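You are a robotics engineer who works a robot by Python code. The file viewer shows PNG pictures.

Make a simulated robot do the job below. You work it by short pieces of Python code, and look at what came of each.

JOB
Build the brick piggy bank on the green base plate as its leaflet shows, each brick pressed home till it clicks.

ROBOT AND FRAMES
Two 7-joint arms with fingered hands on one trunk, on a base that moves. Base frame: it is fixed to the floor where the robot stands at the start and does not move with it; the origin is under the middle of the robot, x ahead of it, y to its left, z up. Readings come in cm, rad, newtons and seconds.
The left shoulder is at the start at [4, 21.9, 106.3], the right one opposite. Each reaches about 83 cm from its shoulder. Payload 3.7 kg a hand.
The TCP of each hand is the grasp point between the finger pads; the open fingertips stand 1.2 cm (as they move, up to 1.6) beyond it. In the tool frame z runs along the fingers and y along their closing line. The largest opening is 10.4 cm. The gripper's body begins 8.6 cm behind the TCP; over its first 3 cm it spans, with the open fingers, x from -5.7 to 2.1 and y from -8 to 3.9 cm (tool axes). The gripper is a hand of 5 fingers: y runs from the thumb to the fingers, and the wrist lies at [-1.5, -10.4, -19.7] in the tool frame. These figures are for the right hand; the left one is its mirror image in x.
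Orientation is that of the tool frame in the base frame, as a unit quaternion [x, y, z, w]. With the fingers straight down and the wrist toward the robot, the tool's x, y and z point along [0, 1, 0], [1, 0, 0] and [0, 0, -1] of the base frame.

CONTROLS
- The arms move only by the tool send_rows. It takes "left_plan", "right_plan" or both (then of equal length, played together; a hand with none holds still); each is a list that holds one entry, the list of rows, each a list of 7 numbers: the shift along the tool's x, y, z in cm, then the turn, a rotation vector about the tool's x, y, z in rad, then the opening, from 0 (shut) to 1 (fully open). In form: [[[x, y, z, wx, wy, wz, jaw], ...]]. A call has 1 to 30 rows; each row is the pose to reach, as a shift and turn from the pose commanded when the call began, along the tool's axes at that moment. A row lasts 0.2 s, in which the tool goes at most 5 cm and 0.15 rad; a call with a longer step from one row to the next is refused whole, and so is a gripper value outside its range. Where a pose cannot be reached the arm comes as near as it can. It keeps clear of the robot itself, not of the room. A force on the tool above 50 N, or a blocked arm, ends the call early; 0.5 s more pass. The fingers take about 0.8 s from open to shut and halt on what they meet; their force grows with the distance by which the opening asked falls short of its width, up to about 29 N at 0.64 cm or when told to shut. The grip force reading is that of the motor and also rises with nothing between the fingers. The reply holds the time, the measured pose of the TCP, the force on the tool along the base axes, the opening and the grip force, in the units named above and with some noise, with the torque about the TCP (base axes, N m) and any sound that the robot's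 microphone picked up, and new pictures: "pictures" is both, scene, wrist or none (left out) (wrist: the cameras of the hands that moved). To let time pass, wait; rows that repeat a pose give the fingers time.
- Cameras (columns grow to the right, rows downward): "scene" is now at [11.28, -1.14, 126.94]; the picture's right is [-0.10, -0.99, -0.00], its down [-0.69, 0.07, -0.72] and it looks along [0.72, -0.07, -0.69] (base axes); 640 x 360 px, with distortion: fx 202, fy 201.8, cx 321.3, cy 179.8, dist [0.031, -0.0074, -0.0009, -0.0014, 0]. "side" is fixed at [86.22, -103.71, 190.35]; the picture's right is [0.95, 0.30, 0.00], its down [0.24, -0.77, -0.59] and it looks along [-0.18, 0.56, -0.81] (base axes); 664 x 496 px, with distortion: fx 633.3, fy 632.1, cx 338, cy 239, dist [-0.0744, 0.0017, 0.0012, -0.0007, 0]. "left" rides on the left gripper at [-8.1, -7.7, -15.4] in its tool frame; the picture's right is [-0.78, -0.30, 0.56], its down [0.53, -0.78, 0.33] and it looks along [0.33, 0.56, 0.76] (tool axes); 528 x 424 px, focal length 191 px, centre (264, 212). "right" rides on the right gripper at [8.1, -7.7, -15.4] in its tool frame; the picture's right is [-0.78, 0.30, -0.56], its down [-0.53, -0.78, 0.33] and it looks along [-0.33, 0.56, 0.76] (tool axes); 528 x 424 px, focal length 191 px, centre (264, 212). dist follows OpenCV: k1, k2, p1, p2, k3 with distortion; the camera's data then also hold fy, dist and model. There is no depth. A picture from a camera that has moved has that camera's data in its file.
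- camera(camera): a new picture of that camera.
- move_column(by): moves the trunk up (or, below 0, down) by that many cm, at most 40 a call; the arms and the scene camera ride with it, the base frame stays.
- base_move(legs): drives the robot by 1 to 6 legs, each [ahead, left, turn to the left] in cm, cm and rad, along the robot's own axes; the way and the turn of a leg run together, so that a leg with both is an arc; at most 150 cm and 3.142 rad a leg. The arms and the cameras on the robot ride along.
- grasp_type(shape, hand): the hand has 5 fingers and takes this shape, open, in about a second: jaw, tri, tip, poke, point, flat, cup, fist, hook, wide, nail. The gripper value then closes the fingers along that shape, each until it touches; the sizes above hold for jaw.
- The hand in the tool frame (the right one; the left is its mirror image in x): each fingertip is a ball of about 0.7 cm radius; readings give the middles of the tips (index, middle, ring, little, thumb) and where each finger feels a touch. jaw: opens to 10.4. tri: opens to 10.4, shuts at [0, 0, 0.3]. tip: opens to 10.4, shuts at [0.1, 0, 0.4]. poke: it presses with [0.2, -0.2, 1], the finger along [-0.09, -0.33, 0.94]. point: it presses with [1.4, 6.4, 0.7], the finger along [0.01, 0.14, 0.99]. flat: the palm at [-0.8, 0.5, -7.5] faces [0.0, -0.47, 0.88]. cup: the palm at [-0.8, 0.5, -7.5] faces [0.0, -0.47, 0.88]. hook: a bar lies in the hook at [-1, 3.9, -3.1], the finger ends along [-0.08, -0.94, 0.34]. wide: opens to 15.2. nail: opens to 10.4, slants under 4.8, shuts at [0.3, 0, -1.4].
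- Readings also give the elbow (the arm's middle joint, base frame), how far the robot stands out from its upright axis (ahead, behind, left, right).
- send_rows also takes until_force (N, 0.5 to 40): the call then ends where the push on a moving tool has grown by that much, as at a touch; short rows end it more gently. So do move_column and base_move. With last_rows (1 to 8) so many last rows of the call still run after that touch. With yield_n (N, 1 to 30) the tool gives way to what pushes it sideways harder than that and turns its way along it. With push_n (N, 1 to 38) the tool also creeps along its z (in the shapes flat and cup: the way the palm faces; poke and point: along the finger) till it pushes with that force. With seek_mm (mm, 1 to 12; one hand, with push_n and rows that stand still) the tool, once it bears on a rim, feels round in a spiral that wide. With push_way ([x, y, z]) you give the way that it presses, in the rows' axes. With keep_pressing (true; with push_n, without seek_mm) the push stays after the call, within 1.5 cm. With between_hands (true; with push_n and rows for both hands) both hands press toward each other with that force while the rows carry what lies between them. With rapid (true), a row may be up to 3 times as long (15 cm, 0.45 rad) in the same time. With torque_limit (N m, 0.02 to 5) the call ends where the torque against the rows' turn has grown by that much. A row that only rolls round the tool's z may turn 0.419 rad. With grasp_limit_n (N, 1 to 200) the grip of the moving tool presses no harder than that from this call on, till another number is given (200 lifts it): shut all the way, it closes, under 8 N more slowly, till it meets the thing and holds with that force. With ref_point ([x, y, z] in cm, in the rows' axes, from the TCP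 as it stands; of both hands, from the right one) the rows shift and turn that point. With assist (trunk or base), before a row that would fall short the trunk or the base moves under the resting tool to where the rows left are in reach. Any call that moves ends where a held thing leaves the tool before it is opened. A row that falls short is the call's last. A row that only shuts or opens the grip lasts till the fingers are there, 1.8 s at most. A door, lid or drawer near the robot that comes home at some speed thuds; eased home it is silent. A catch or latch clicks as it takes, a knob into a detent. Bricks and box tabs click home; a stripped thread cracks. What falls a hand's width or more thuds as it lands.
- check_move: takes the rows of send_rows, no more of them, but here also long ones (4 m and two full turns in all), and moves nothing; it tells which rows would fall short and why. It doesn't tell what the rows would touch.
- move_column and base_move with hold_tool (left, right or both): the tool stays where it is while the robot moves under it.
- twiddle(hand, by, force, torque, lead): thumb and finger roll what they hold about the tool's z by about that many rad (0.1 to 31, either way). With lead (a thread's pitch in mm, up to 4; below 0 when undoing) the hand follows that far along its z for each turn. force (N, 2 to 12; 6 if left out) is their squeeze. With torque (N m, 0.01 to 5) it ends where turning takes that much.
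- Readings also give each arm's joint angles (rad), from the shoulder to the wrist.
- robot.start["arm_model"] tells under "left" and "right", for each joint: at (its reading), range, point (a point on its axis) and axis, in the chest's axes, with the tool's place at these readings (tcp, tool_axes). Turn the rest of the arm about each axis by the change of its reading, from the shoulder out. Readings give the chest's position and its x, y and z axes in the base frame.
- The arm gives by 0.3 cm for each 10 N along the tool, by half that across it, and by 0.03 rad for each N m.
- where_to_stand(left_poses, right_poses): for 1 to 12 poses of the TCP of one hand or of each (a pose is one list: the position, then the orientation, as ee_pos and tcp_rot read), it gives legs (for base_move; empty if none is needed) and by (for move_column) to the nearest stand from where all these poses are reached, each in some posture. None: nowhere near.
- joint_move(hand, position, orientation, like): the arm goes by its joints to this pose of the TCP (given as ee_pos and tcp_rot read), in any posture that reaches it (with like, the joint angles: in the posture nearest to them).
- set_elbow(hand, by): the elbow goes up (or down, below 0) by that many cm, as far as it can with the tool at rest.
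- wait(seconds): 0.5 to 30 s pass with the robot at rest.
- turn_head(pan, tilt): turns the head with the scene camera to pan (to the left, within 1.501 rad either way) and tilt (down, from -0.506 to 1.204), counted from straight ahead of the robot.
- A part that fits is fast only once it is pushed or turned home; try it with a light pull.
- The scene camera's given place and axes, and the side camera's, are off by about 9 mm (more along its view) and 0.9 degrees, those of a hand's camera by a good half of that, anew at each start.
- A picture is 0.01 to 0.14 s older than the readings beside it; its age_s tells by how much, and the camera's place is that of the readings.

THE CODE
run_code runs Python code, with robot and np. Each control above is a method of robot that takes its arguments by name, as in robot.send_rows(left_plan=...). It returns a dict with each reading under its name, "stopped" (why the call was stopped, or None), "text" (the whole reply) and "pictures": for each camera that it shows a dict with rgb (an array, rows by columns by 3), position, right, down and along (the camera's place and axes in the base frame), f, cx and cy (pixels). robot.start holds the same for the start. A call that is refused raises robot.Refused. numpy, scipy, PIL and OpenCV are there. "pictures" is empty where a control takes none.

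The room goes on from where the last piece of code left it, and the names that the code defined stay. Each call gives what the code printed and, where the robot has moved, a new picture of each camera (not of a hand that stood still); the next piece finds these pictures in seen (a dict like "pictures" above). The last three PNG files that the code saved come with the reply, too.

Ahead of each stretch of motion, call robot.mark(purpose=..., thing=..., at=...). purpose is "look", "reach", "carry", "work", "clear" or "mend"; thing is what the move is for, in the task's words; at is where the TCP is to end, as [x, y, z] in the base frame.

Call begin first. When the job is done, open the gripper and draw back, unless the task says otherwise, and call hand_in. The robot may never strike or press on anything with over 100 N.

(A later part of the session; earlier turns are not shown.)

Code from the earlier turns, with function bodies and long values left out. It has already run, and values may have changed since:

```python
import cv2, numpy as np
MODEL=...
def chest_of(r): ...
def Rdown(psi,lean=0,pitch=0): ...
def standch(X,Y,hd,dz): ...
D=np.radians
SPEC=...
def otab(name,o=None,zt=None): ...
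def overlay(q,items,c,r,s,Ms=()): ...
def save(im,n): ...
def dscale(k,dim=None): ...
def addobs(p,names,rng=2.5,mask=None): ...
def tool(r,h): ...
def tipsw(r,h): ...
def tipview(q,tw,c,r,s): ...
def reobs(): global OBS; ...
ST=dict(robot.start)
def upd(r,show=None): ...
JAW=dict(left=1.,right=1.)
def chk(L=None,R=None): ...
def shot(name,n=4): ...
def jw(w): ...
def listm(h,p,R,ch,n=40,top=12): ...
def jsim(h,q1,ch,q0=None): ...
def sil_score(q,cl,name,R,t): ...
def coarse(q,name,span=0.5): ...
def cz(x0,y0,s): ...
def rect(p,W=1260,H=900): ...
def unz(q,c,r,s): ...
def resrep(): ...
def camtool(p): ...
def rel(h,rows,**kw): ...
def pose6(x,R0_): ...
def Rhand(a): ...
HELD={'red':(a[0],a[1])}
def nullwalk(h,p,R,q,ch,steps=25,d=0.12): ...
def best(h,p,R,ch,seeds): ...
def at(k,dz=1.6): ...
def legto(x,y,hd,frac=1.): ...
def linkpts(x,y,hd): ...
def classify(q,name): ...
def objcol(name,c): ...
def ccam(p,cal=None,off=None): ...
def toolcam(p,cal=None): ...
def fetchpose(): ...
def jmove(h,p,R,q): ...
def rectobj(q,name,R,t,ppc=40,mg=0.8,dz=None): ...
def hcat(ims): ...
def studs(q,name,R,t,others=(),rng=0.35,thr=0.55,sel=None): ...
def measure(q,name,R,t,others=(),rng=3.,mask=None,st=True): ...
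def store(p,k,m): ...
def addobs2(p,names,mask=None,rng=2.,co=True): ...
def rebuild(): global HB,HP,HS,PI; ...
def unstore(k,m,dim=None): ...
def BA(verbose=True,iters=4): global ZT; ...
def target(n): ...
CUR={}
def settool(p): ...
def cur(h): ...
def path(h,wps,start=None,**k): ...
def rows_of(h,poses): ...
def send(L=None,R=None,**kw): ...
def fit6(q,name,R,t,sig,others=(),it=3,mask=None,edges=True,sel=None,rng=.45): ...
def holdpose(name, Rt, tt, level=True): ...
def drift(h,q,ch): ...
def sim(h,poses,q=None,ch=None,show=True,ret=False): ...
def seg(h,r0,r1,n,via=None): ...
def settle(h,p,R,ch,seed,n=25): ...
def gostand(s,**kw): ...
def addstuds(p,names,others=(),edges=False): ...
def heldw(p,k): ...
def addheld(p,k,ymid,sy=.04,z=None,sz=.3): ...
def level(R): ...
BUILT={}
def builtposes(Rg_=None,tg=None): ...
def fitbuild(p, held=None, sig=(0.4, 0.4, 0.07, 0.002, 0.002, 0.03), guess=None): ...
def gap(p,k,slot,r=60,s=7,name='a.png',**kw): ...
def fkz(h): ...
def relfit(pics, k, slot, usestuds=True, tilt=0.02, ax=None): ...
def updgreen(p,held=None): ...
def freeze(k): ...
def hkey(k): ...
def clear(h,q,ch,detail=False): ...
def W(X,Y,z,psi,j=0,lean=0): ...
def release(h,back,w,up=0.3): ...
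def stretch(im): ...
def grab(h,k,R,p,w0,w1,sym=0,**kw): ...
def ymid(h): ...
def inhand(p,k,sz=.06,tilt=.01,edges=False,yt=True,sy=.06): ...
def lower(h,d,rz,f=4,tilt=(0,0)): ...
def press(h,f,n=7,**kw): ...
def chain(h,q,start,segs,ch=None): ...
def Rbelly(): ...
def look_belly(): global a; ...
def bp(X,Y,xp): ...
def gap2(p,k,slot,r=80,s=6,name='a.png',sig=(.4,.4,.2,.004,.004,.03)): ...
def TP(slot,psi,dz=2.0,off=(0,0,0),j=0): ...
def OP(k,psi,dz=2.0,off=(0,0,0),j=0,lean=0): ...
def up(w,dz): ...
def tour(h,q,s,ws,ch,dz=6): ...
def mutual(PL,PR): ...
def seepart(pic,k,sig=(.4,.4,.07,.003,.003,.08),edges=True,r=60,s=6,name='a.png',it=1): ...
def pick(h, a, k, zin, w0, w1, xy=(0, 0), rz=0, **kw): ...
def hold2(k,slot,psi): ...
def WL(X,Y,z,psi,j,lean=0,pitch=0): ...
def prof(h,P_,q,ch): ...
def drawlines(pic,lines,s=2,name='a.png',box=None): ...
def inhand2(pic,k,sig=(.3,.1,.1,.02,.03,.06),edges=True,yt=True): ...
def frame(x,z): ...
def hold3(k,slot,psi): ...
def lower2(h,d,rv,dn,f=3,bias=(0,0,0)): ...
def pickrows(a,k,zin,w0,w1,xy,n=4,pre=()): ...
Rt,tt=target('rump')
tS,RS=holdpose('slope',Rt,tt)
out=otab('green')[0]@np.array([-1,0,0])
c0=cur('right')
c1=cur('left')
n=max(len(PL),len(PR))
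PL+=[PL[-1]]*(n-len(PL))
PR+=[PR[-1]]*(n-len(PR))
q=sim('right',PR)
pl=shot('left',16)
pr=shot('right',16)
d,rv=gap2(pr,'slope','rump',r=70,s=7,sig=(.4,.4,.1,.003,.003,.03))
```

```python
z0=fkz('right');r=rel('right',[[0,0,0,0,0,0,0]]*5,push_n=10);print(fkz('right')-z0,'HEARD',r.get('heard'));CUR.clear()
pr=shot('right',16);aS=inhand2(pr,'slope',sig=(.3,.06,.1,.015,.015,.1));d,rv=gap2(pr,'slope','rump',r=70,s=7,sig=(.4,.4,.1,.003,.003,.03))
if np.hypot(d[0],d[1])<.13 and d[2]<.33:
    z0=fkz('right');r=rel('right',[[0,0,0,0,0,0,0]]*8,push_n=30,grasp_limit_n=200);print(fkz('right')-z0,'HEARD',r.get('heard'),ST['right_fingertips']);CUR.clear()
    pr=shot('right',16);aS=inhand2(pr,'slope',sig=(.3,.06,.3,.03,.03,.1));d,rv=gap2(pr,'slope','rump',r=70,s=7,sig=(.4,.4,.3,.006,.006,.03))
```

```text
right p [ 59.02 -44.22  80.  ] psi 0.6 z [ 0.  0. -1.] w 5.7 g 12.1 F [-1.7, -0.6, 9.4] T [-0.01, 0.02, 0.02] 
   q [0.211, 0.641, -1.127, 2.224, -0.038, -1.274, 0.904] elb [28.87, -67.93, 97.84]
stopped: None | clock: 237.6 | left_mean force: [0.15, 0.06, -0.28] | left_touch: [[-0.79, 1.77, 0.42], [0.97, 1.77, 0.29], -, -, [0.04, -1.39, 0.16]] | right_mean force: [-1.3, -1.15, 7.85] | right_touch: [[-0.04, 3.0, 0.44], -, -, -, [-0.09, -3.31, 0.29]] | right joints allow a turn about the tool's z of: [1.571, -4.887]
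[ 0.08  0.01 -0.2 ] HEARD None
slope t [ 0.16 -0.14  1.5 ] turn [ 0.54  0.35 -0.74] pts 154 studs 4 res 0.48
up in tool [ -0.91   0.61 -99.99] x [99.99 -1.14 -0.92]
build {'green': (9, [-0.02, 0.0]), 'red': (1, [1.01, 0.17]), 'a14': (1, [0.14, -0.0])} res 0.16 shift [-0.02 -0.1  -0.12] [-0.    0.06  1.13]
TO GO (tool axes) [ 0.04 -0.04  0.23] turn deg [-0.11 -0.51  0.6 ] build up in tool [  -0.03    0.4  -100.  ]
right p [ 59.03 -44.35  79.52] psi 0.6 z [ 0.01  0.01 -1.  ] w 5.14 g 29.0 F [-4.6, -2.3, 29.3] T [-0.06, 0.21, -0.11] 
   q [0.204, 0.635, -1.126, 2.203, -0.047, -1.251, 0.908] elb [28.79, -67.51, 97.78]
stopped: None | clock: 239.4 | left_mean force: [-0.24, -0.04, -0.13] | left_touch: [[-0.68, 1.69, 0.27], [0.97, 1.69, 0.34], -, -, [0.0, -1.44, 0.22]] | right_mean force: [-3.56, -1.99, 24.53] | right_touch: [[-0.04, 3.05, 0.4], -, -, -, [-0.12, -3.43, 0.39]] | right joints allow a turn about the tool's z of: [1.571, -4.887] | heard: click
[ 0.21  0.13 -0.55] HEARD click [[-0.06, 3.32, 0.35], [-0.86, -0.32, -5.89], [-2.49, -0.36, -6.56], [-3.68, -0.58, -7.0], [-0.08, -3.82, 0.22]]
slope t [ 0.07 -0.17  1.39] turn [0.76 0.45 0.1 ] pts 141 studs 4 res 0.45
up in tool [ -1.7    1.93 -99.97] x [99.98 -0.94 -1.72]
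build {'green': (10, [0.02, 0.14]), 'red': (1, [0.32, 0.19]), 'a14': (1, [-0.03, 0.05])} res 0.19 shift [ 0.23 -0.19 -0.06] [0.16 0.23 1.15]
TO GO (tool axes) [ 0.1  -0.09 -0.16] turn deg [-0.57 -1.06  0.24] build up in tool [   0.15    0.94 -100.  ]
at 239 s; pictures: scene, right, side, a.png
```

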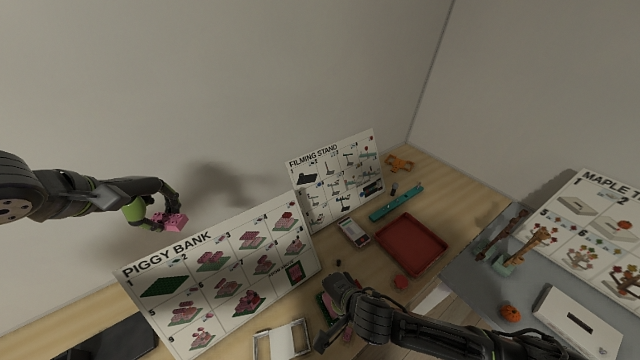

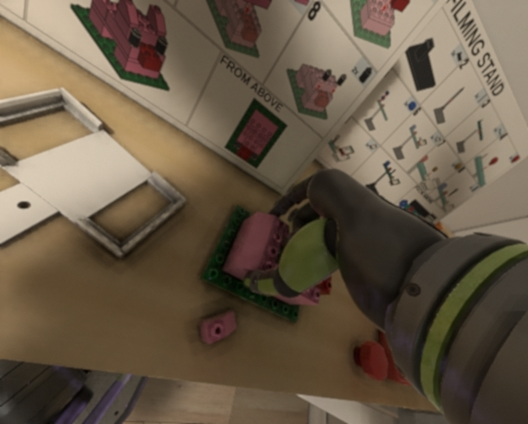

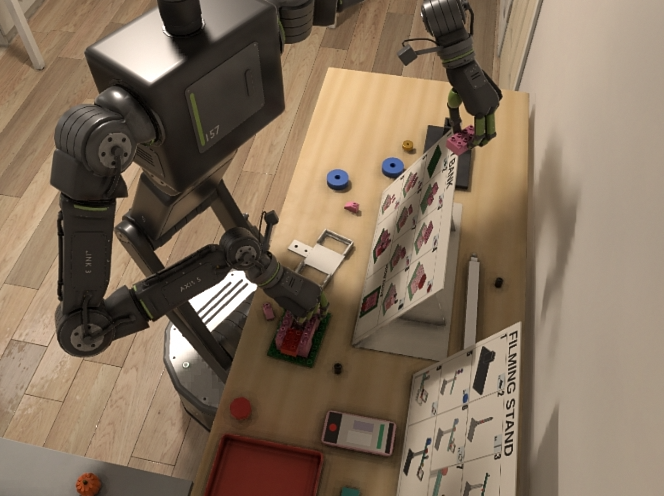

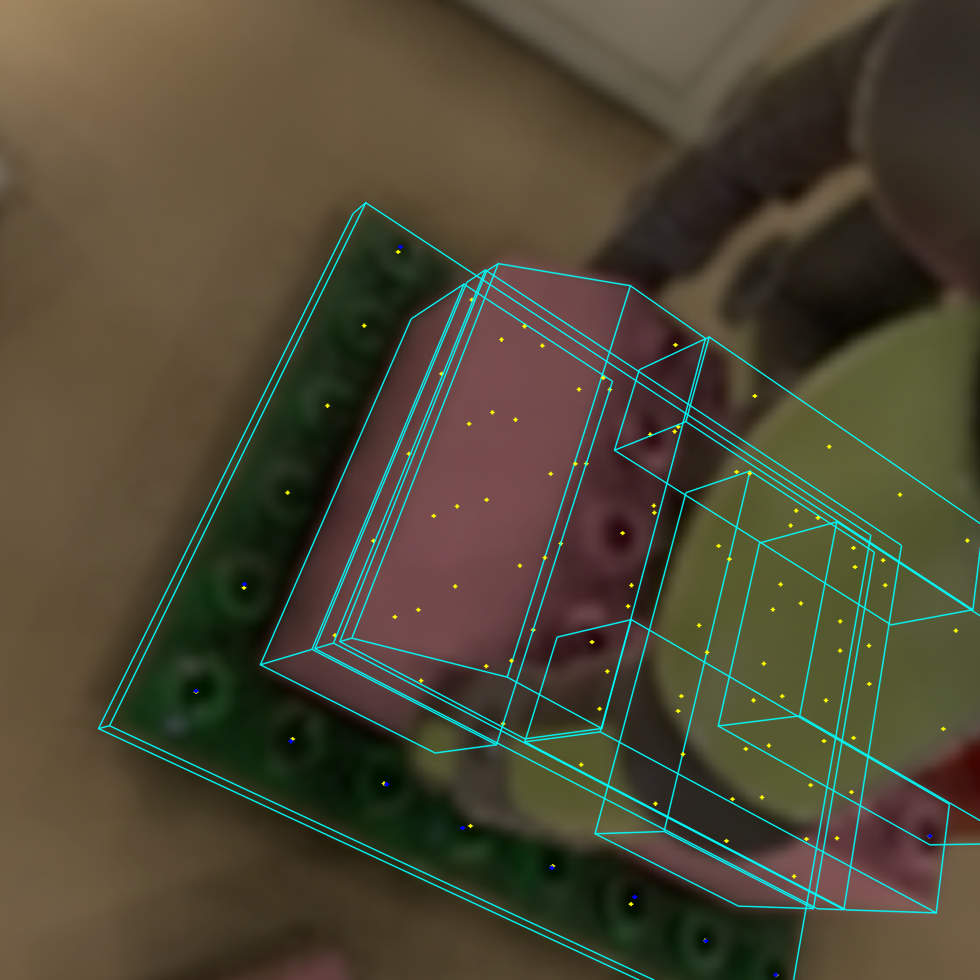

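```python
robot.mark(purpose='clear',thing='pink 2x4 slope (rump)',at=[59,-44.3,82.5])
r=rel('right',[[0.03,0.04,-0.7,0,0,0,0],[0.05,0.07,-1.15,0,0,0,0],[0.05,0.07,-1.45,0,0,0,jw(7.3)],[0.1,0.07,-3.8,0,0,0,jw(7.5)]]);CUR.clear();BUILT['slope']='rump'
pr=shot('right',16);updgreen(pr);settool(pr)
ch=chest_of(ST);qL=np.array(ST['left_joint angles']);sL=tool(ST,'left')
for ps_ in(-100,-80,-60,-40):
  for ln in(0,-10):
    w=OP('black2',ps_,lean=ln);P_=path('left',[WL(89,-25,106,ps_,0,ln),WL(92.5,-31,92,ps_,0,ln),w],start=sL,v=4,w=.13);P_+=[P_[-1]]*4
    q,worst,short,lm=sim('left',P_,q=qL,ch=ch,show=False,ret=True);print(ps_,ln,np.round(q,2),round(short,1),{k:v for k,v in clear('left',q,ch,True).items() if k!='table' and v[0]<4})
```

```text
right p [ 59.18 -44.12  81.68] psi 0.8 z [-0.  0. -1.] w 7.65 g 0.1 F [0.3, 0.6, -0.4] T [-0.01, 0.0, 0.03] 
   q [0.222, 0.632, -1.108, 2.274, -0.01, -1.339, 0.883] elb [29.64, -67.73, 97.83]
stopped: None | clock: 240.7 | left_touch: [[-0.7, 1.74, 0.3], [0.89, 1.69, 0.26], -, -, [-0.05, -1.35, 0.24]] | right joints allow a turn about the tool's z of: [1.396, -5.061]
build {'green': (7, [-0.12, -0.06]), 'a14': (1, [0.95, 1.08]), 'b14': (1, [-0.64, -0.2]), 'slope': (4, [0.0, 0.21])} res 0.17 shift [ 0.05 -0.19 -0.08] [0.02 0.03 1.43]
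green now [ 58.84 -47.29  75.09] -89.45045892599609
-100 0 [ 1.02  0.43 -1.15  0.39  1.92 -1.18 -1.72] 0.0 {'leaf': (-1.8, 8), 'wall': (-0.4, 14)}
-100 -10 [ 1.1   0.26 -1.17  0.03  1.93 -1.38 -1.78] 2.9 {'leaf': (-0.8, 8), 'wall': (-1.1, 13)}
-80 0 [ 0.92  0.63 -1.2   0.84  1.85 -0.85 -1.2 ] 0.0 {'leaf': (-3.1, 8), 'wall': (2.3, 17)}
-80 -10 [ 1.    0.45 -1.13  0.41  1.93 -1.11 -1.37] 0.0 {'leaf': (-2.3, 8), 'wall': (-0.2, 14)}
-60 0 [ 0.92  0.74 -1.33  1.09  1.59 -0.57 -0.56] 0.0 {'leaf': (-3.6, 9), 'strut': (3.0, 26), 'wall': (2.0, 18)}
-60 -10 [ 0.9   0.66 -1.2   0.87  1.84 -0.76 -0.81] 0.0 {'leaf': (-3.5, 8), 'wall': (1.2, 17)}
-40 0 [ 0.94  0.78 -1.43  1.25  1.   -0.52  0.35] 0.0 {'leaf': (-3.7, 10), 'strut': (2.3, 26), 'wall': (2.1, 18)}
-40 -10 [ 0.91  0.77 -1.37  1.13  1.48 -0.49 -0.06] 0.0 {'leaf': (-4.0, 9), 'wall': (1.7, 18)}
at 241 s; pictures: scene, right, side
```

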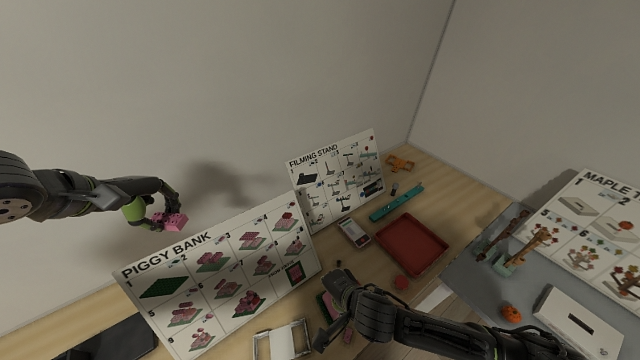

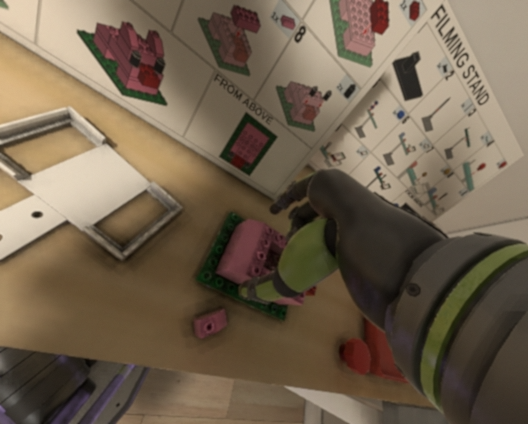

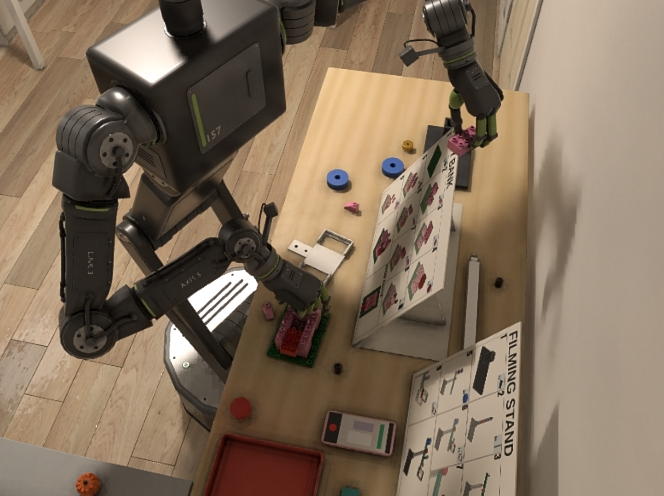

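```python
c0=cur('right');JAW['right']=jw(7.5)
wB=OP('black1',32,1.95,j=jw(3.2))
robot.mark(purpose='reach',thing='black round 1x1 brick',at=[float(v) for v in wB[0]])
P_=path('right',[(c0[0]+[1,-1,2.5],Rdown(D(5)),.65),(wB[0]+[-2,1,7],Rdown(D(26)),.4),up(wB,3.0)],v=2.8,w=.11);q=sim('right',P_);sim('right',[wB]*4,q=q)
r=send(R=P_);print(ST['right_fingertips'])
pr=shot('right',16);a=seepart(pr,'black1',sig=(.4,.4,.05,.003,.003,.001),r=40,s=9)
```

```text
right 8 rows; q [ 0.63  0.77 -1.15  1.81  0.87 -0.8   0.02] elb [ 35.77 -73.7  104.7 ] lim 0.21  {'self': (4.3, 14, 0), 'leaf': (3.1, 20, 7)}
right 4 rows; q [ 0.6   0.73 -1.17  1.73  0.86 -0.73 -0.02] elb [ 35.77 -72.86 103.65] lim 0.79  {'leaf': (2.4, 20, 0)}
right p [ 68.79 -52.56  80.01] psi 32.0 z [-0.01 -0.   -1.  ] w 2.99 g 0.0 F [0.6, 1.0, -0.2] T [-0.01, 0.01, -0.01] 
   q [0.623, 0.768, -1.138, 1.826, 0.866, -0.817, 0.026] elb [35.52, -73.7, 104.61]
stopped: None | clock: 242.7 | left_touch: [[-0.7, 1.73, 0.38], [0.86, 1.75, 0.37], -, -, [0.0, -1.43, 0.16]] | right joints allow a turn about the tool's z of: [2.269, -3.142]
[[-0.08, 2.26, 0.45], [-0.98, -0.44, -4.69], [-2.44, -0.67, -5.65], [-3.56, -0.76, -6.29], [0.05, -2.41, 0.3]]
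black1 t [-0.01  0.06  5.13] turn [ 0.02 -0.   -0.  ] pts 24 studs 0 res 0.46
black1 at [ 68.88 -52.49  75.  ] yaw 16.6
at 243 s; pictures: scene, right, side, a.png
```

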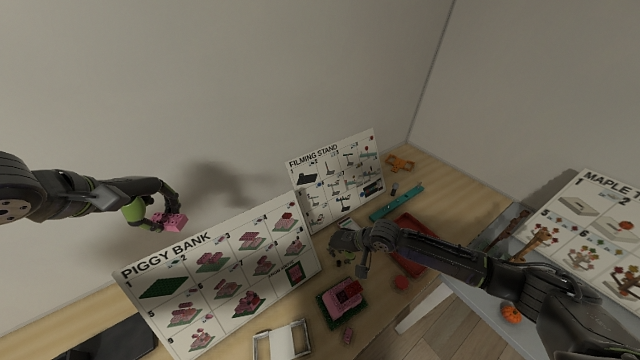

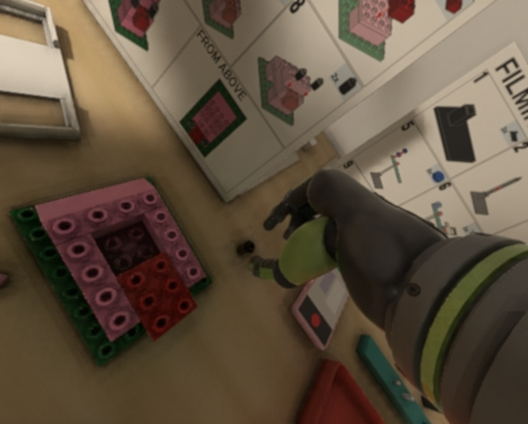

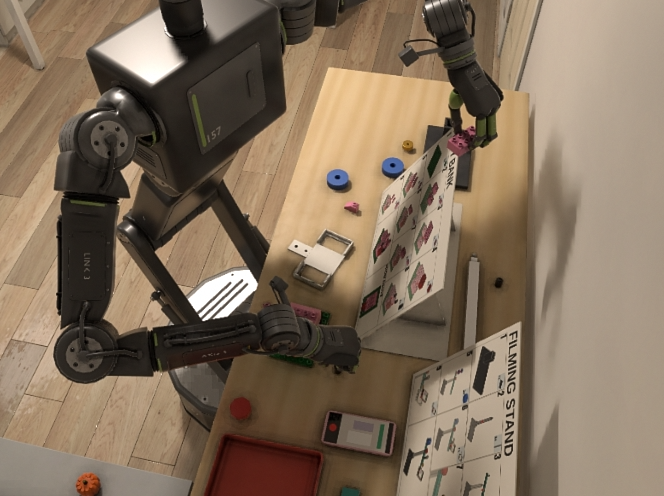

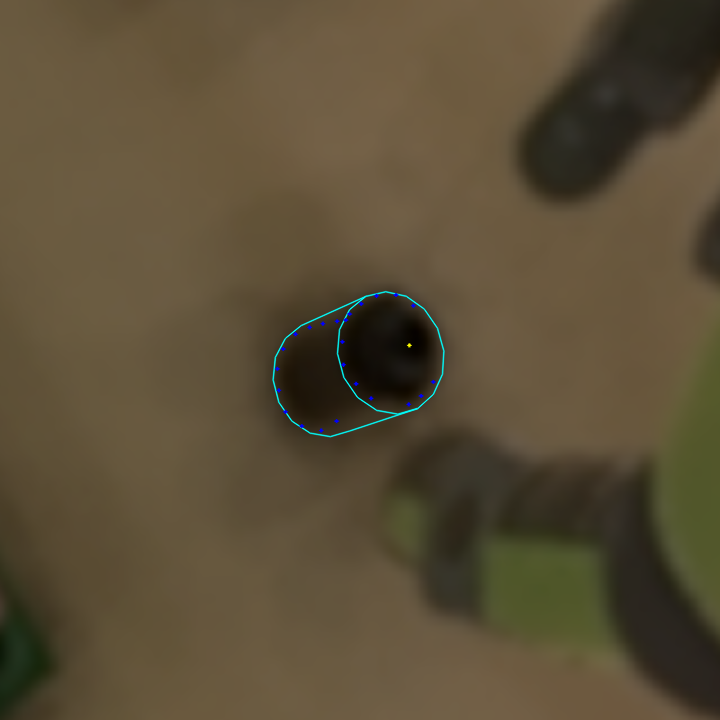

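```python
RR=pickrows(a,'black1',1.98,2.8,2.2,(0.0,-0.03))
r=rel('right',RR+[RR[-1]]*2,grasp_limit_n=7.5);CUR.clear();print(ST['right_fingertips'])
pr=shot('right',20);a=inhand2(pr,'black1',sig=(.2,.08,.08,.05,.05,.001))
save(hcat([overlay(toolcam(pr),[('black1',a[0],a[1])],(0,0,1),35,9,[a[2]]),tipview(toolcam(pr),pr['tips'][[0,4]],(0,0,1),35,9)]),'a.png')
```

```text
black1 [-0.01  0.09  3.15] 0.0
right p [ 68.92 -52.65  77.02] psi 31.7 z [-0. -0. -1.] w 1.09 g 5.4 F [-0.1, -1.0, 0.6] T [-0.02, -0.03, 0.01] 
   q [0.588, 0.735, -1.155, 1.737, 0.848, -0.747, -0.012] elb [35.73, -72.92, 103.43]
stopped: None | clock: 246.0 | left_mean force: [-0.02, 0.03, -0.23] | left_touch: [[-0.71, 1.71, 0.31], [0.81, 1.72, 0.25], -, -, [-0.13, -1.46, 0.21]] | right_mean force: [0.15, -0.29, 0.37] | right_touch: [[0.09, 0.67, 0.38], -, -, -, [0.16, -0.87, 0.33]] | right joints allow a turn about the tool's z of: [2.443, -3.142]
[[0.04, 1.17, 0.37], [-0.89, -0.32, -5.34], [-2.56, -0.67, -6.26], [-3.6, -0.69, -6.8], [-0.03, -1.42, 0.23]]
black1 t [ 0.06 -0.14  2.01] turn [5.31 0.04 0.  ] pts 27 studs 0 res 0.47
up in tool [ -0.08   8.74 -99.62] x [-26.5   96.05   8.45]
at 246 s; pictures: scene, right, side, a.png
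```

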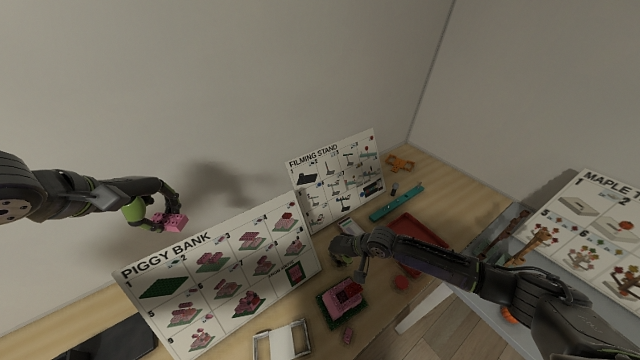

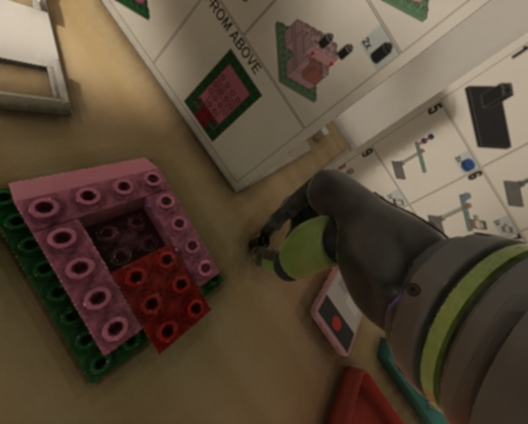

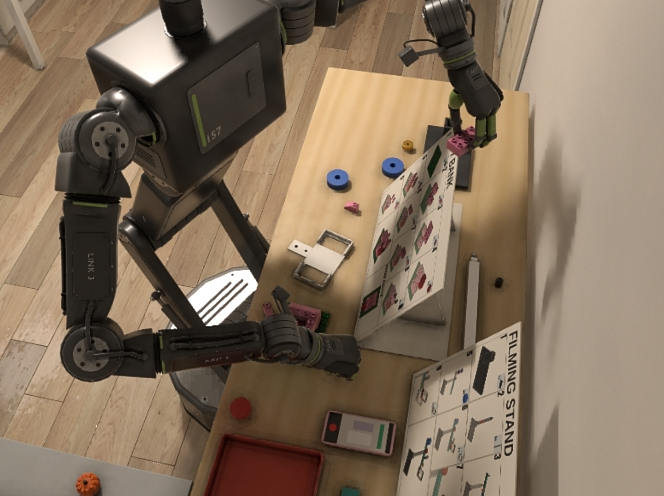

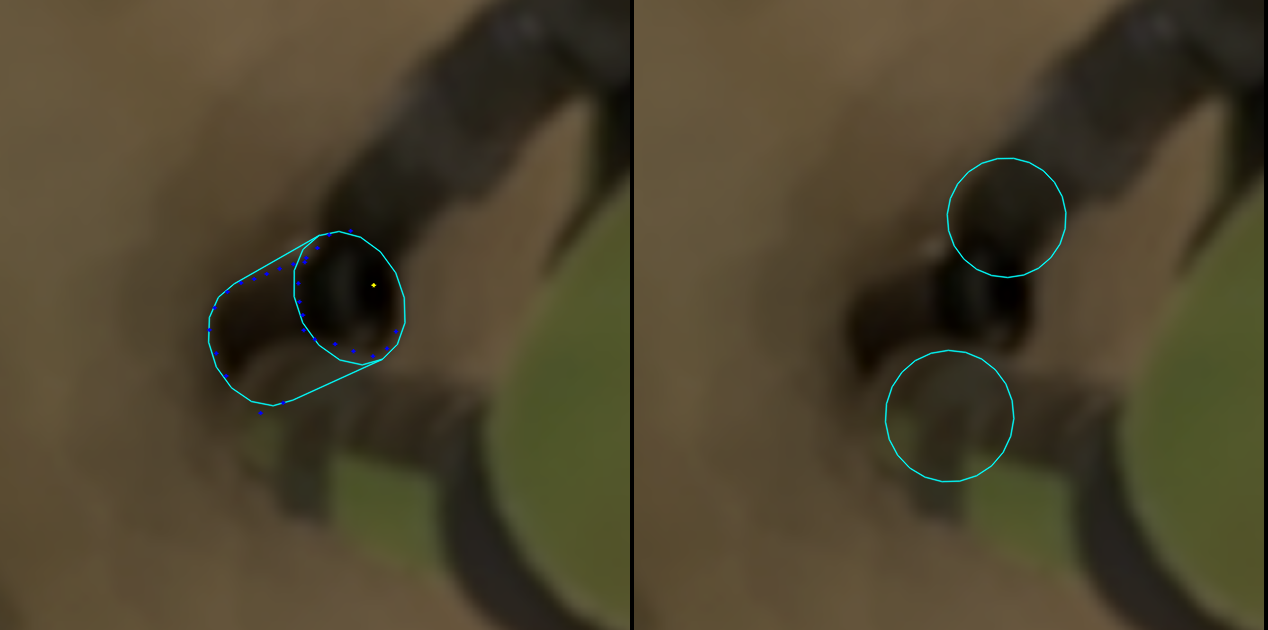

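```python
HELD['black1']=(Rhand(0),np.array([0.05,-0.1,1.98]));updgreen(pr);updgreen(pr)
HELD['A']=(frame(HELD['A'][0][:,0],[-.005,.003,-1]),HELD['A'][1])
tS,RS=hold3('A','head',-89);print(tS,np.degrees(np.arctan2(RS[1,1],RS[0,1])),RS[:,2])
settool(pr);pl=shot('left',8);settool(pl);c0=cur('right')
PR=path('right',[(c0[0]+[-.3,-.6,3.5],c0[1],0),(np.array([62,-65.5,88.]),Rdown(D(28)),0)],v=3,w=.11)
PL=path('left',[W(73,-36,108,-50),W(61,-49,97,-74),(tS+[0,0,5.5],RS,0),(tS+[0,0,1.3],RS,0)],v=3.8,w=.125)
n=max(len(PL),len(PR));print(len(PL),len(PR));PL+=[PL[-1]]*(n-len(PL));PR+=[PR[-1]]*(n-len(PR))
q,worst,short,lm=sim('left',PL,ret=True);sim('left',[(tS,RS,0)]*25,q=q);sim('right',PR);mm=mutual(PL,PR)
if mm>4 and min(v[0] for k,v in worst.items() if k!='table')>2:
    robot.mark(purpose='carry',thing='pink 2x4 brick (head)',at=[float(v) for v in tS])
    r=send(L=PL,R=PR)
    pl=shot('left',16);aA=inhand2(pl,'A',sig=(.3,.06,.1,.015,.015,.06));d,rv=gap2(pl,'A','head',r=70,s=7,sig=(.4,.4,.15,.003,.003,.03))
```

```text
build {'belly': (2, [-0.14, -1.0]), 'red': (6, [0.02, -0.02]), 'a14': (4, [-0.14, 0.02]), 'b14': (4, [0.04, -0.07]), 'slope': (4, [0.07, 0.11])} res 0.08 shift [-0.02  0.1  -0.03] [ 0.    0.05 -0.11]
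green now [ 58.94 -47.25  75.04] -89.33669609544697
build {'belly': (2, [-0.14, -1.0]), 'red': (6, [0.02, -0.02]), 'a14': (4, [-0.14, 0.02]), 'b14': (4, [0.04, -0.07]), 'slope': (4, [0.07, 0.11])} res 0.08 shift [-0.   -0.   -0.03] [0.   0.05 0.  ]
green now [ 58.94 -47.25  75.04] -89.33699365842351
[ 58.92 -48.68  82.06] -88.45459724217235 [-0. -0. -1.]
16 9
left 16 rows; q [ 1.02  0.27 -1.72  1.89  0.59 -0.92  0.66] elb [ 72.3  -11.67 107.  ] lim 0.19  {'leaf': (4.0, 5, 15), 'self': (6.4, 26, 13), 'strut': (7.2, 5, 15)}
left 25 rows; q [ 0.87  0.28 -1.6   1.86  0.57 -0.97  0.52] elb [ 69.99 -10.51 103.57] lim 0.66  {'leaf': (4.0, 5, 0), 'strut': (5.3, 5, 22)}
right 16 rows; q [ 0.62  1.24 -1.02  1.99  1.31 -0.72 -0.22] elb [ 26.06 -79.47 114.72] lim 0.51  {'leaf': (2.8, 20, 0)}
between arms [36. 33. 30. 28. 26. 24. 23. 22. 20. 17. 14. 11. 10.  9.  8.  8.]
left p [ 58.84 -48.5   83.22] psi -88.5 z [-0.   -0.01 -1.  ] w 2.48 g 29.2 F [-0.6, 0.0, -0.9] T [-0.01, -0.03, -0.01] 
   q [1.018, 0.284, -1.723, 1.899, 0.585, -0.922, 0.658] elb [72.12, -11.25, 107.05]
right p [ 62.11 -65.71  87.95] psi 28.2 z [ 0.  0. -1.] w 1.04 g 3.1 F [0.1, -0.2, 0.3] T [-0.02, 0.03, -0.03] 
   q [0.62, 1.241, -1.004, 1.995, 1.314, -0.731, -0.225] elb [25.92, -79.73, 114.23]
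stopped: None | clock: 250.4 | left_touch: [[-0.92, 1.63, 0.28], [1.04, 1.72, 0.32], -, -, [-0.02, -1.54, 0.16]] | right_touch: [[0.12, 0.65, 0.46], -, -, -, [0.01, -0.81, 0.33]] | left joints allow a turn about the tool's z of: [2.618, -1.571] | right joints allow a turn about the tool's z of: [2.618, -3.142]
A t [0.02 0.06 1.96] turn [ 0.84  0.35 -0.81] pts 98 studs 6 res 0.31
up in tool [ -1.09   1.77 -99.98] x [-0.12 99.98  1.77]
build {'green': (12, [0.09, 0.06]), 'slope': (4, [-0.09, -0.05])} res 0.1 shift [ 0.02  0.12 -0.19] [-0.    0.12 -0.05]
TO GO (tool axes) [-0.02  0.26  0.96] turn deg [-0.73 -0.47  0.7 ] build up in tool [  -0.28    0.49 -100.  ]
at 250 s; pictures: scene, right, left, side, a.png
```

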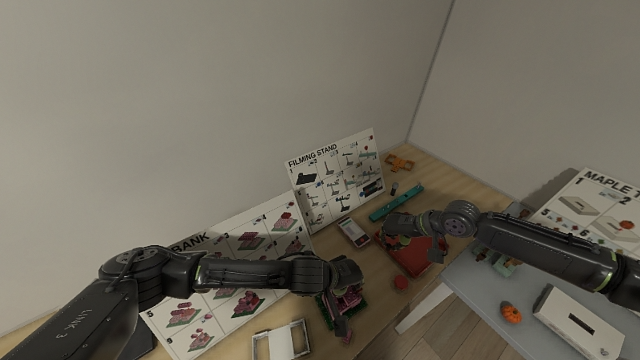

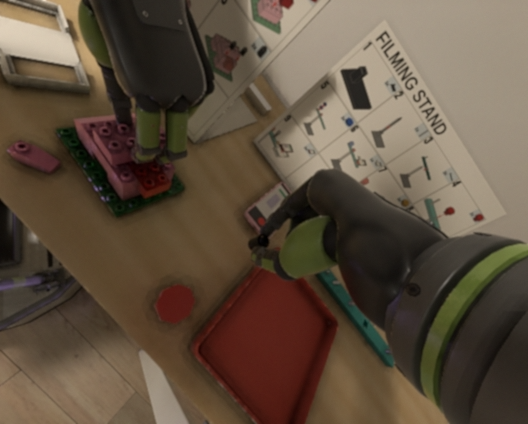

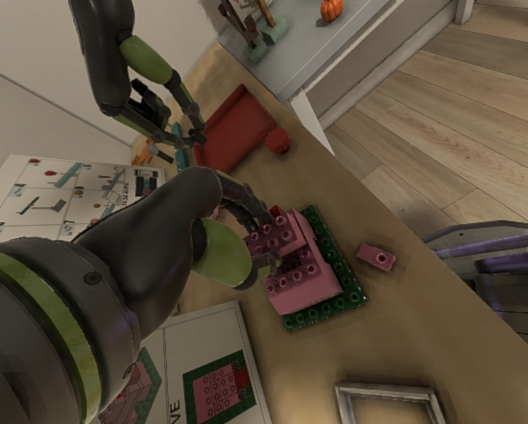

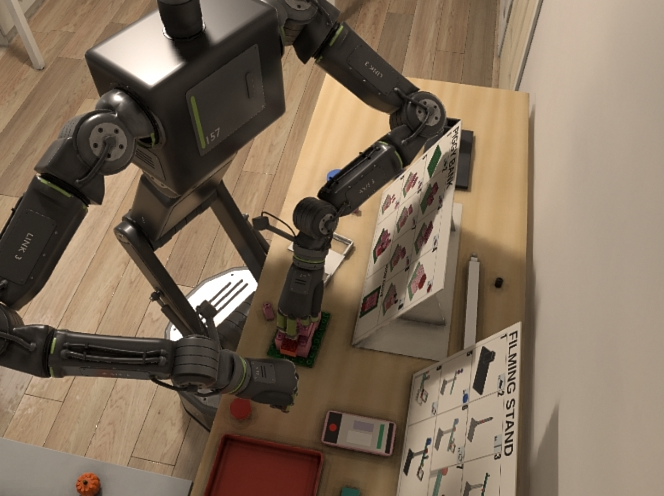

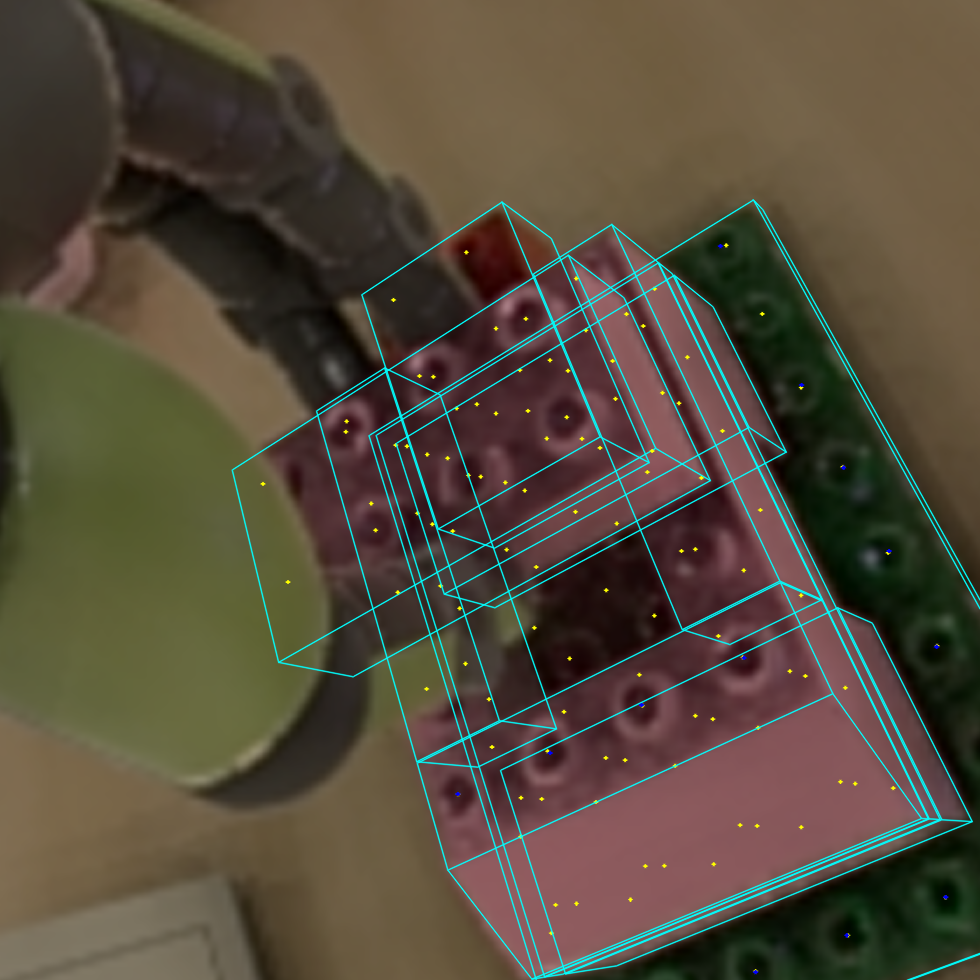

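```python
import inspect
print(d, np.degrees(rv))
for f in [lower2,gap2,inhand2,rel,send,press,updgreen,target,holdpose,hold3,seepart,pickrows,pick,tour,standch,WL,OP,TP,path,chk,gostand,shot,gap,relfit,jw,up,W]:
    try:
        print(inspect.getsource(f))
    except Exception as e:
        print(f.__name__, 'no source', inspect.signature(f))
```

```text
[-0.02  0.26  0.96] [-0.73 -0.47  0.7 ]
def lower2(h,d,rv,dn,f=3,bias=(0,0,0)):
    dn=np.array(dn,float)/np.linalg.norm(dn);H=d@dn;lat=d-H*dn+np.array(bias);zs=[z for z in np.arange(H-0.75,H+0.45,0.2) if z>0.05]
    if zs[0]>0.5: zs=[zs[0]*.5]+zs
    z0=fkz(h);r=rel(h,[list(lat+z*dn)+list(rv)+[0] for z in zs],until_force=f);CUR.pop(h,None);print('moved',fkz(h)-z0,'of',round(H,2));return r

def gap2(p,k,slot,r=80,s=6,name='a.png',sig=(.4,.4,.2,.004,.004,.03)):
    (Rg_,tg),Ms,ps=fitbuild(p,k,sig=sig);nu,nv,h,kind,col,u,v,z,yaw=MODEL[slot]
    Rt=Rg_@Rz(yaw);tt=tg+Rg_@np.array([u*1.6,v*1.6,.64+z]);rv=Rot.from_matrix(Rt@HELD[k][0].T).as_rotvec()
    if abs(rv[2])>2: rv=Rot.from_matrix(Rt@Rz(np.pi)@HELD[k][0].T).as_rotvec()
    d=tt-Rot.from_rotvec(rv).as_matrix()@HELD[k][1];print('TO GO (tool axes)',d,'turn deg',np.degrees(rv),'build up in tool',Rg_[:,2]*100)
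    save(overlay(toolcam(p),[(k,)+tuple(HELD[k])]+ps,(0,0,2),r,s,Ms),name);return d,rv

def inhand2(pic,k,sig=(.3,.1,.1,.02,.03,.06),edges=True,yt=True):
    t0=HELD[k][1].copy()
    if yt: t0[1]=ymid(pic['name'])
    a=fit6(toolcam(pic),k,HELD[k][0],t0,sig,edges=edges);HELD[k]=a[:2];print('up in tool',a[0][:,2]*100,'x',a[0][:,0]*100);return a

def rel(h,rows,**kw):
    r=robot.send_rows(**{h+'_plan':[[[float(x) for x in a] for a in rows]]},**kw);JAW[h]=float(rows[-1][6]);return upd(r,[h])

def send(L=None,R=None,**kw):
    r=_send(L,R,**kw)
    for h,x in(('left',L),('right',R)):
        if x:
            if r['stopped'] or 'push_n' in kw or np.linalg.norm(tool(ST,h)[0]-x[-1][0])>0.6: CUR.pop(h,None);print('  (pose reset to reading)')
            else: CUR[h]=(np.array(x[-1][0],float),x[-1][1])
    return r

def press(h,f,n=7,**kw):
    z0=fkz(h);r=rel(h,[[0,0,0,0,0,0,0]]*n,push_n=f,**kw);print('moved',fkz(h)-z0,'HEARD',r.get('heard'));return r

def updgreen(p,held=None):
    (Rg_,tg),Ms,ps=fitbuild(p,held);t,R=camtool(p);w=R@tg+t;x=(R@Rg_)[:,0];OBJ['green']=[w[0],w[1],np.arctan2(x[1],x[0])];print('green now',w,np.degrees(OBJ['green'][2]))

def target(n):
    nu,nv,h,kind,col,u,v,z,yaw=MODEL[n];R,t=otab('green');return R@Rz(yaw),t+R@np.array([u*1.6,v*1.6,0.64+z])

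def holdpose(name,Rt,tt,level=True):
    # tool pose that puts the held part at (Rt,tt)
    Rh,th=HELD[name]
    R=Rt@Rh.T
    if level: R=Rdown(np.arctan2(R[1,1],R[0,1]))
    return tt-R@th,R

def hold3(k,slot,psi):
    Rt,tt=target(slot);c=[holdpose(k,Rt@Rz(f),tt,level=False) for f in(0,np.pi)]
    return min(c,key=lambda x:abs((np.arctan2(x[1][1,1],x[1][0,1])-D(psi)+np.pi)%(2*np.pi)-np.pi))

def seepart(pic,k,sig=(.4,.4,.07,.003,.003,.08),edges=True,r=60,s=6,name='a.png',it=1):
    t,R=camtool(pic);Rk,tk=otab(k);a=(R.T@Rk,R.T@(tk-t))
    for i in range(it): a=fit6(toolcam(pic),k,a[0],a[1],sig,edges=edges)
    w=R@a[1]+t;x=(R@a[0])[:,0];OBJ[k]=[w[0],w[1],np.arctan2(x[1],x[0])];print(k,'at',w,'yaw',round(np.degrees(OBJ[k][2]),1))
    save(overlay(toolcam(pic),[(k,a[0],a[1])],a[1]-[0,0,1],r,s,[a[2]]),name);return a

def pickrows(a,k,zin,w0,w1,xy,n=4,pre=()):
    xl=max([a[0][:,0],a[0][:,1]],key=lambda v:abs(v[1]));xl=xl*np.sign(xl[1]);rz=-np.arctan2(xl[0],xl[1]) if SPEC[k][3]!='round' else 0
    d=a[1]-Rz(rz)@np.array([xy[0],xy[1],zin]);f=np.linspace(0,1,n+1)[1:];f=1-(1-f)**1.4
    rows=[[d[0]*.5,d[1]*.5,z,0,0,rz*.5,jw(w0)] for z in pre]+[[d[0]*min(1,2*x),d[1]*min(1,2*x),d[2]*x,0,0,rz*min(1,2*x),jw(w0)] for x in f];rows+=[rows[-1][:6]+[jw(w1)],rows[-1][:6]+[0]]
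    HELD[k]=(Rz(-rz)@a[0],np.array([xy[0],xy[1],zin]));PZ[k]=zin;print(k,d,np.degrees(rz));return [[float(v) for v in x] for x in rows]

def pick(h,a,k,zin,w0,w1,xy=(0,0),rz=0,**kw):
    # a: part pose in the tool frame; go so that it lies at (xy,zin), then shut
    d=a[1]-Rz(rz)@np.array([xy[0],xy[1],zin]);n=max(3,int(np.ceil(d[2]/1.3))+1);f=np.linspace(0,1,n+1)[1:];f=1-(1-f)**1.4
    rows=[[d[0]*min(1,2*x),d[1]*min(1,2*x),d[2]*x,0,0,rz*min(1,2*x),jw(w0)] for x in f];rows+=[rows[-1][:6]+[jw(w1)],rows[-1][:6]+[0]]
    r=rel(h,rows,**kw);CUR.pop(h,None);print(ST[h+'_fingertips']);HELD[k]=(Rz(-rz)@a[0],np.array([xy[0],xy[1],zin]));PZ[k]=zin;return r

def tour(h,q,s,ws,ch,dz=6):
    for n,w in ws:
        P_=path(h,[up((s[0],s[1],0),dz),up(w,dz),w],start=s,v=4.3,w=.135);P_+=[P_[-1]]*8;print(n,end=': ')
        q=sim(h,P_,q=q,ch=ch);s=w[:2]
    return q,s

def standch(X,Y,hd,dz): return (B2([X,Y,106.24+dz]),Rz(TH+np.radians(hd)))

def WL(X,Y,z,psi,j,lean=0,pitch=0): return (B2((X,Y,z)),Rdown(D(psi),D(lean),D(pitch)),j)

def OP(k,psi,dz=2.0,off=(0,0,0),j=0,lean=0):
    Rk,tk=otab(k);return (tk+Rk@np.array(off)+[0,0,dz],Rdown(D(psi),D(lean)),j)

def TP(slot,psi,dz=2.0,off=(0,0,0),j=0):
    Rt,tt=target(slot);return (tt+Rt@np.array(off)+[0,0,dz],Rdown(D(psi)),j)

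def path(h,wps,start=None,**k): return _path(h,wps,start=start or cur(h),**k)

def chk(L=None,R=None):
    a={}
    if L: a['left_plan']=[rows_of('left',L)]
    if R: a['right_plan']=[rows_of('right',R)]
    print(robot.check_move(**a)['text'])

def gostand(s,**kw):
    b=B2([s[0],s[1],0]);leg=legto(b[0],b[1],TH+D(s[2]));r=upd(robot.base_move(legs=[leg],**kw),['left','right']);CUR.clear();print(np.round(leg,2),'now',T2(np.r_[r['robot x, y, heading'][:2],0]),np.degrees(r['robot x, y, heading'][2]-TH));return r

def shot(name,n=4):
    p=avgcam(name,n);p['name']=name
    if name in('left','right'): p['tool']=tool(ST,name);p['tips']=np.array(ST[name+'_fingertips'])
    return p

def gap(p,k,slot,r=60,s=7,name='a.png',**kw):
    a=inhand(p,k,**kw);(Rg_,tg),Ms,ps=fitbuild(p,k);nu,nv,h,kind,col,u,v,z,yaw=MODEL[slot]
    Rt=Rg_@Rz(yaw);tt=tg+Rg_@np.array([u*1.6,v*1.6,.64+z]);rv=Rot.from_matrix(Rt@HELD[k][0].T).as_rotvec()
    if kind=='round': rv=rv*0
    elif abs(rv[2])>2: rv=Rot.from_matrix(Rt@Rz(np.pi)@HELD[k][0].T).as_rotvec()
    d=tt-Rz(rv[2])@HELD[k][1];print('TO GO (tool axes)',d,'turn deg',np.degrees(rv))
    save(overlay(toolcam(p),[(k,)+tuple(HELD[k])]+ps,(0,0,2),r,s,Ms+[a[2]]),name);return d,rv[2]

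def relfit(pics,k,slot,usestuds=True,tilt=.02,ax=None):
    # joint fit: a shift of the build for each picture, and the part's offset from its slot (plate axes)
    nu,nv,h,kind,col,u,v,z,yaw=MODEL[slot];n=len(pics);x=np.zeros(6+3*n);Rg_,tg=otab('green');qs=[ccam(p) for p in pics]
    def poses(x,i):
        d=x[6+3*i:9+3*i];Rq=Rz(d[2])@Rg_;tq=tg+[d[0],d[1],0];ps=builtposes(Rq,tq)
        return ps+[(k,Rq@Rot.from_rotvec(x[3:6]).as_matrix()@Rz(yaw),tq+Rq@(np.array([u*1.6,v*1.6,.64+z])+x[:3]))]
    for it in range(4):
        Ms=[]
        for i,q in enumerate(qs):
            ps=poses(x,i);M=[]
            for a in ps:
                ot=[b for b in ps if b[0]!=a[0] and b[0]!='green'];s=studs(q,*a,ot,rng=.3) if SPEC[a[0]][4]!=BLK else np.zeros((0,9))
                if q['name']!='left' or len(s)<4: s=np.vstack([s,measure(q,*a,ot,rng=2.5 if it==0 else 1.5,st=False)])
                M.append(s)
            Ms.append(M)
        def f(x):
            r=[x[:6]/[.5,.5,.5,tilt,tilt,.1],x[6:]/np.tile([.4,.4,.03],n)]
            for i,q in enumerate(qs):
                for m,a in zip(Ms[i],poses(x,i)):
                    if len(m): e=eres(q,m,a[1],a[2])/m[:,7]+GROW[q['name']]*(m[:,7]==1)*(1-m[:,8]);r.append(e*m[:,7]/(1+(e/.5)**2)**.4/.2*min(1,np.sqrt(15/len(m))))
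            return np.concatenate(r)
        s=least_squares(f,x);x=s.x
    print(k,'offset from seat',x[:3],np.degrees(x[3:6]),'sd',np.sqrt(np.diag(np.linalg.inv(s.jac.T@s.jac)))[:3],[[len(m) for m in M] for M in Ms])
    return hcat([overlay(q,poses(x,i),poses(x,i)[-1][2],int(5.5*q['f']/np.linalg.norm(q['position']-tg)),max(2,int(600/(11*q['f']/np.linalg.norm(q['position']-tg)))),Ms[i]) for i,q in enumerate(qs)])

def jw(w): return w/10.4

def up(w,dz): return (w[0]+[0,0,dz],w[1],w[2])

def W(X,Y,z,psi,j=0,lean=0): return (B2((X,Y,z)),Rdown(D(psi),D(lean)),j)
at 250 s; pictures: none, as the robot has not moved
```

```python
pl=shot('left');a=inhand2(pl,'A');d,rv=gap2(pl,'A','head')
print(MODEL);print(SPEC);print(BUILT)
ps_=shot('scene');save(ps_['rgb'],'b.png')
```

```text
A t [0.03 0.05 1.96] turn [ 0.44  0.17 -0.12] pts 102 studs 6 res 0.28
up in tool [ -1.39   2.54 -99.96] x [ 0.1  99.97  2.54]
build {'green': (13, [0.07, 0.04]), 'slope': (4, [-0.08, -0.05])} res 0.12 shift [ 0.02  0.12 -0.2 ] [-0.03  0.18 -0.09]
TO GO (tool axes) [-0.03  0.26  0.95] turn deg [-1.19 -0.58  0.78] build up in tool [  -0.4     0.45 -100.  ]
{'green': (8, 6, 0.64, 'box', (40, 110, 50), 0, 0, -0.64, 0), 'legB': (2, 4, 1.92, 'box', (215, 105, 135), -2, 0, 0, 0), 'legF': (2, 4, 1.92, 'box', (215, 105, 135), 2, 0, 0, 0), 'belly': (6, 4, 0.64, 'box', (215, 105, 135), 0, 0, 1.92, 0), 'snout': (3, 2, 1.92, 'box', (160, 25, 25), 2.5, 0, 2.56, 0), 'side1': (4, 1, 1.92, 'box', (215, 105, 135), 1, -1.5, 2.56, 0), 'side2': (4, 1, 1.92, 'box', (215, 105, 135), 1, 1.5, 2.56, 0), 'rump': (2, 4, 1.92, 'slope', (215, 105, 135), -2, 0, 2.56, 3.141592653589793), 'head': (2, 4, 1.92, 'box', (215, 105, 135), 1, 0, 4.4799999999999995, 0), 'eye1': (1, 1, 1.92, 'round', (35, 35, 35), 2.5, -1.5, 4.4799999999999995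, 0), 'eye2': (1, 1, 1.92, 'round', (35, 35, 35), 2.5, 1.5, 4.4799999999999995, 0), 'ear1': (2, 1, 1.92, 'slope', (215, 105, 135), 1, -1.5, 6.3999999999999995, 0), 'ear2': (2, 1, 1.92, 'slope', (215, 105, 135), 1, 1.5, 6.3999999999999995, 0)}
{'green': (8, 6, 0.5114125451863036, 'box', (40, 110, 50)), 'A': (2, 4, 1.8261655821790677, 'box', (215, 105, 135)), 'B': (2, 4, 1.8261655821790677, 'box', (215, 105, 135)), 'C': (2, 4, 1.8261655821790677, 'box', (215, 105, 135)), 'belly': (6, 4, 0.589360665111499, 'box', (215, 105, 135)), 'red': (3, 2, 1.8261655821790677, 'box', (160, 25, 25)), 'a14': (4, 1, 1.8261655821790677, 'box', (215, 105, 135)), 'b14': (4, 1, 1.8261655821790677, 'box', (215, 105, 135)), 'slope': (2, 4, 1.8261655821790677, 'slope', (215, 105, 135)), 'ear1': (2, 1, 1.8261655821790677, 'slope', (215, 105, 135)), 'ear2': (2, 1, 1.8261655821790677, 'slope', (215, 105, 135)), 'black1': (1, 1, 1.8261655821790677, 'round', (35, 35, 35)), 'black2': (1, 1, 1.8261655821790677, 'round', (35, 35, 35)), 'green_13': (8, 6, 0.5114125451863036, 'box', (40, 110, 50)), 'belly_14': (6, 4, 0.589360665111499, 'box', (215, 105, 135))}
{'C': 'legF', 'B': 'legB', 'belly': 'belly', 'red': 'snout', 'a14': 'side1', 'b14': 'side2', 'slope': 'rump'}
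at 250 s; pictures: a.png, b.png
```

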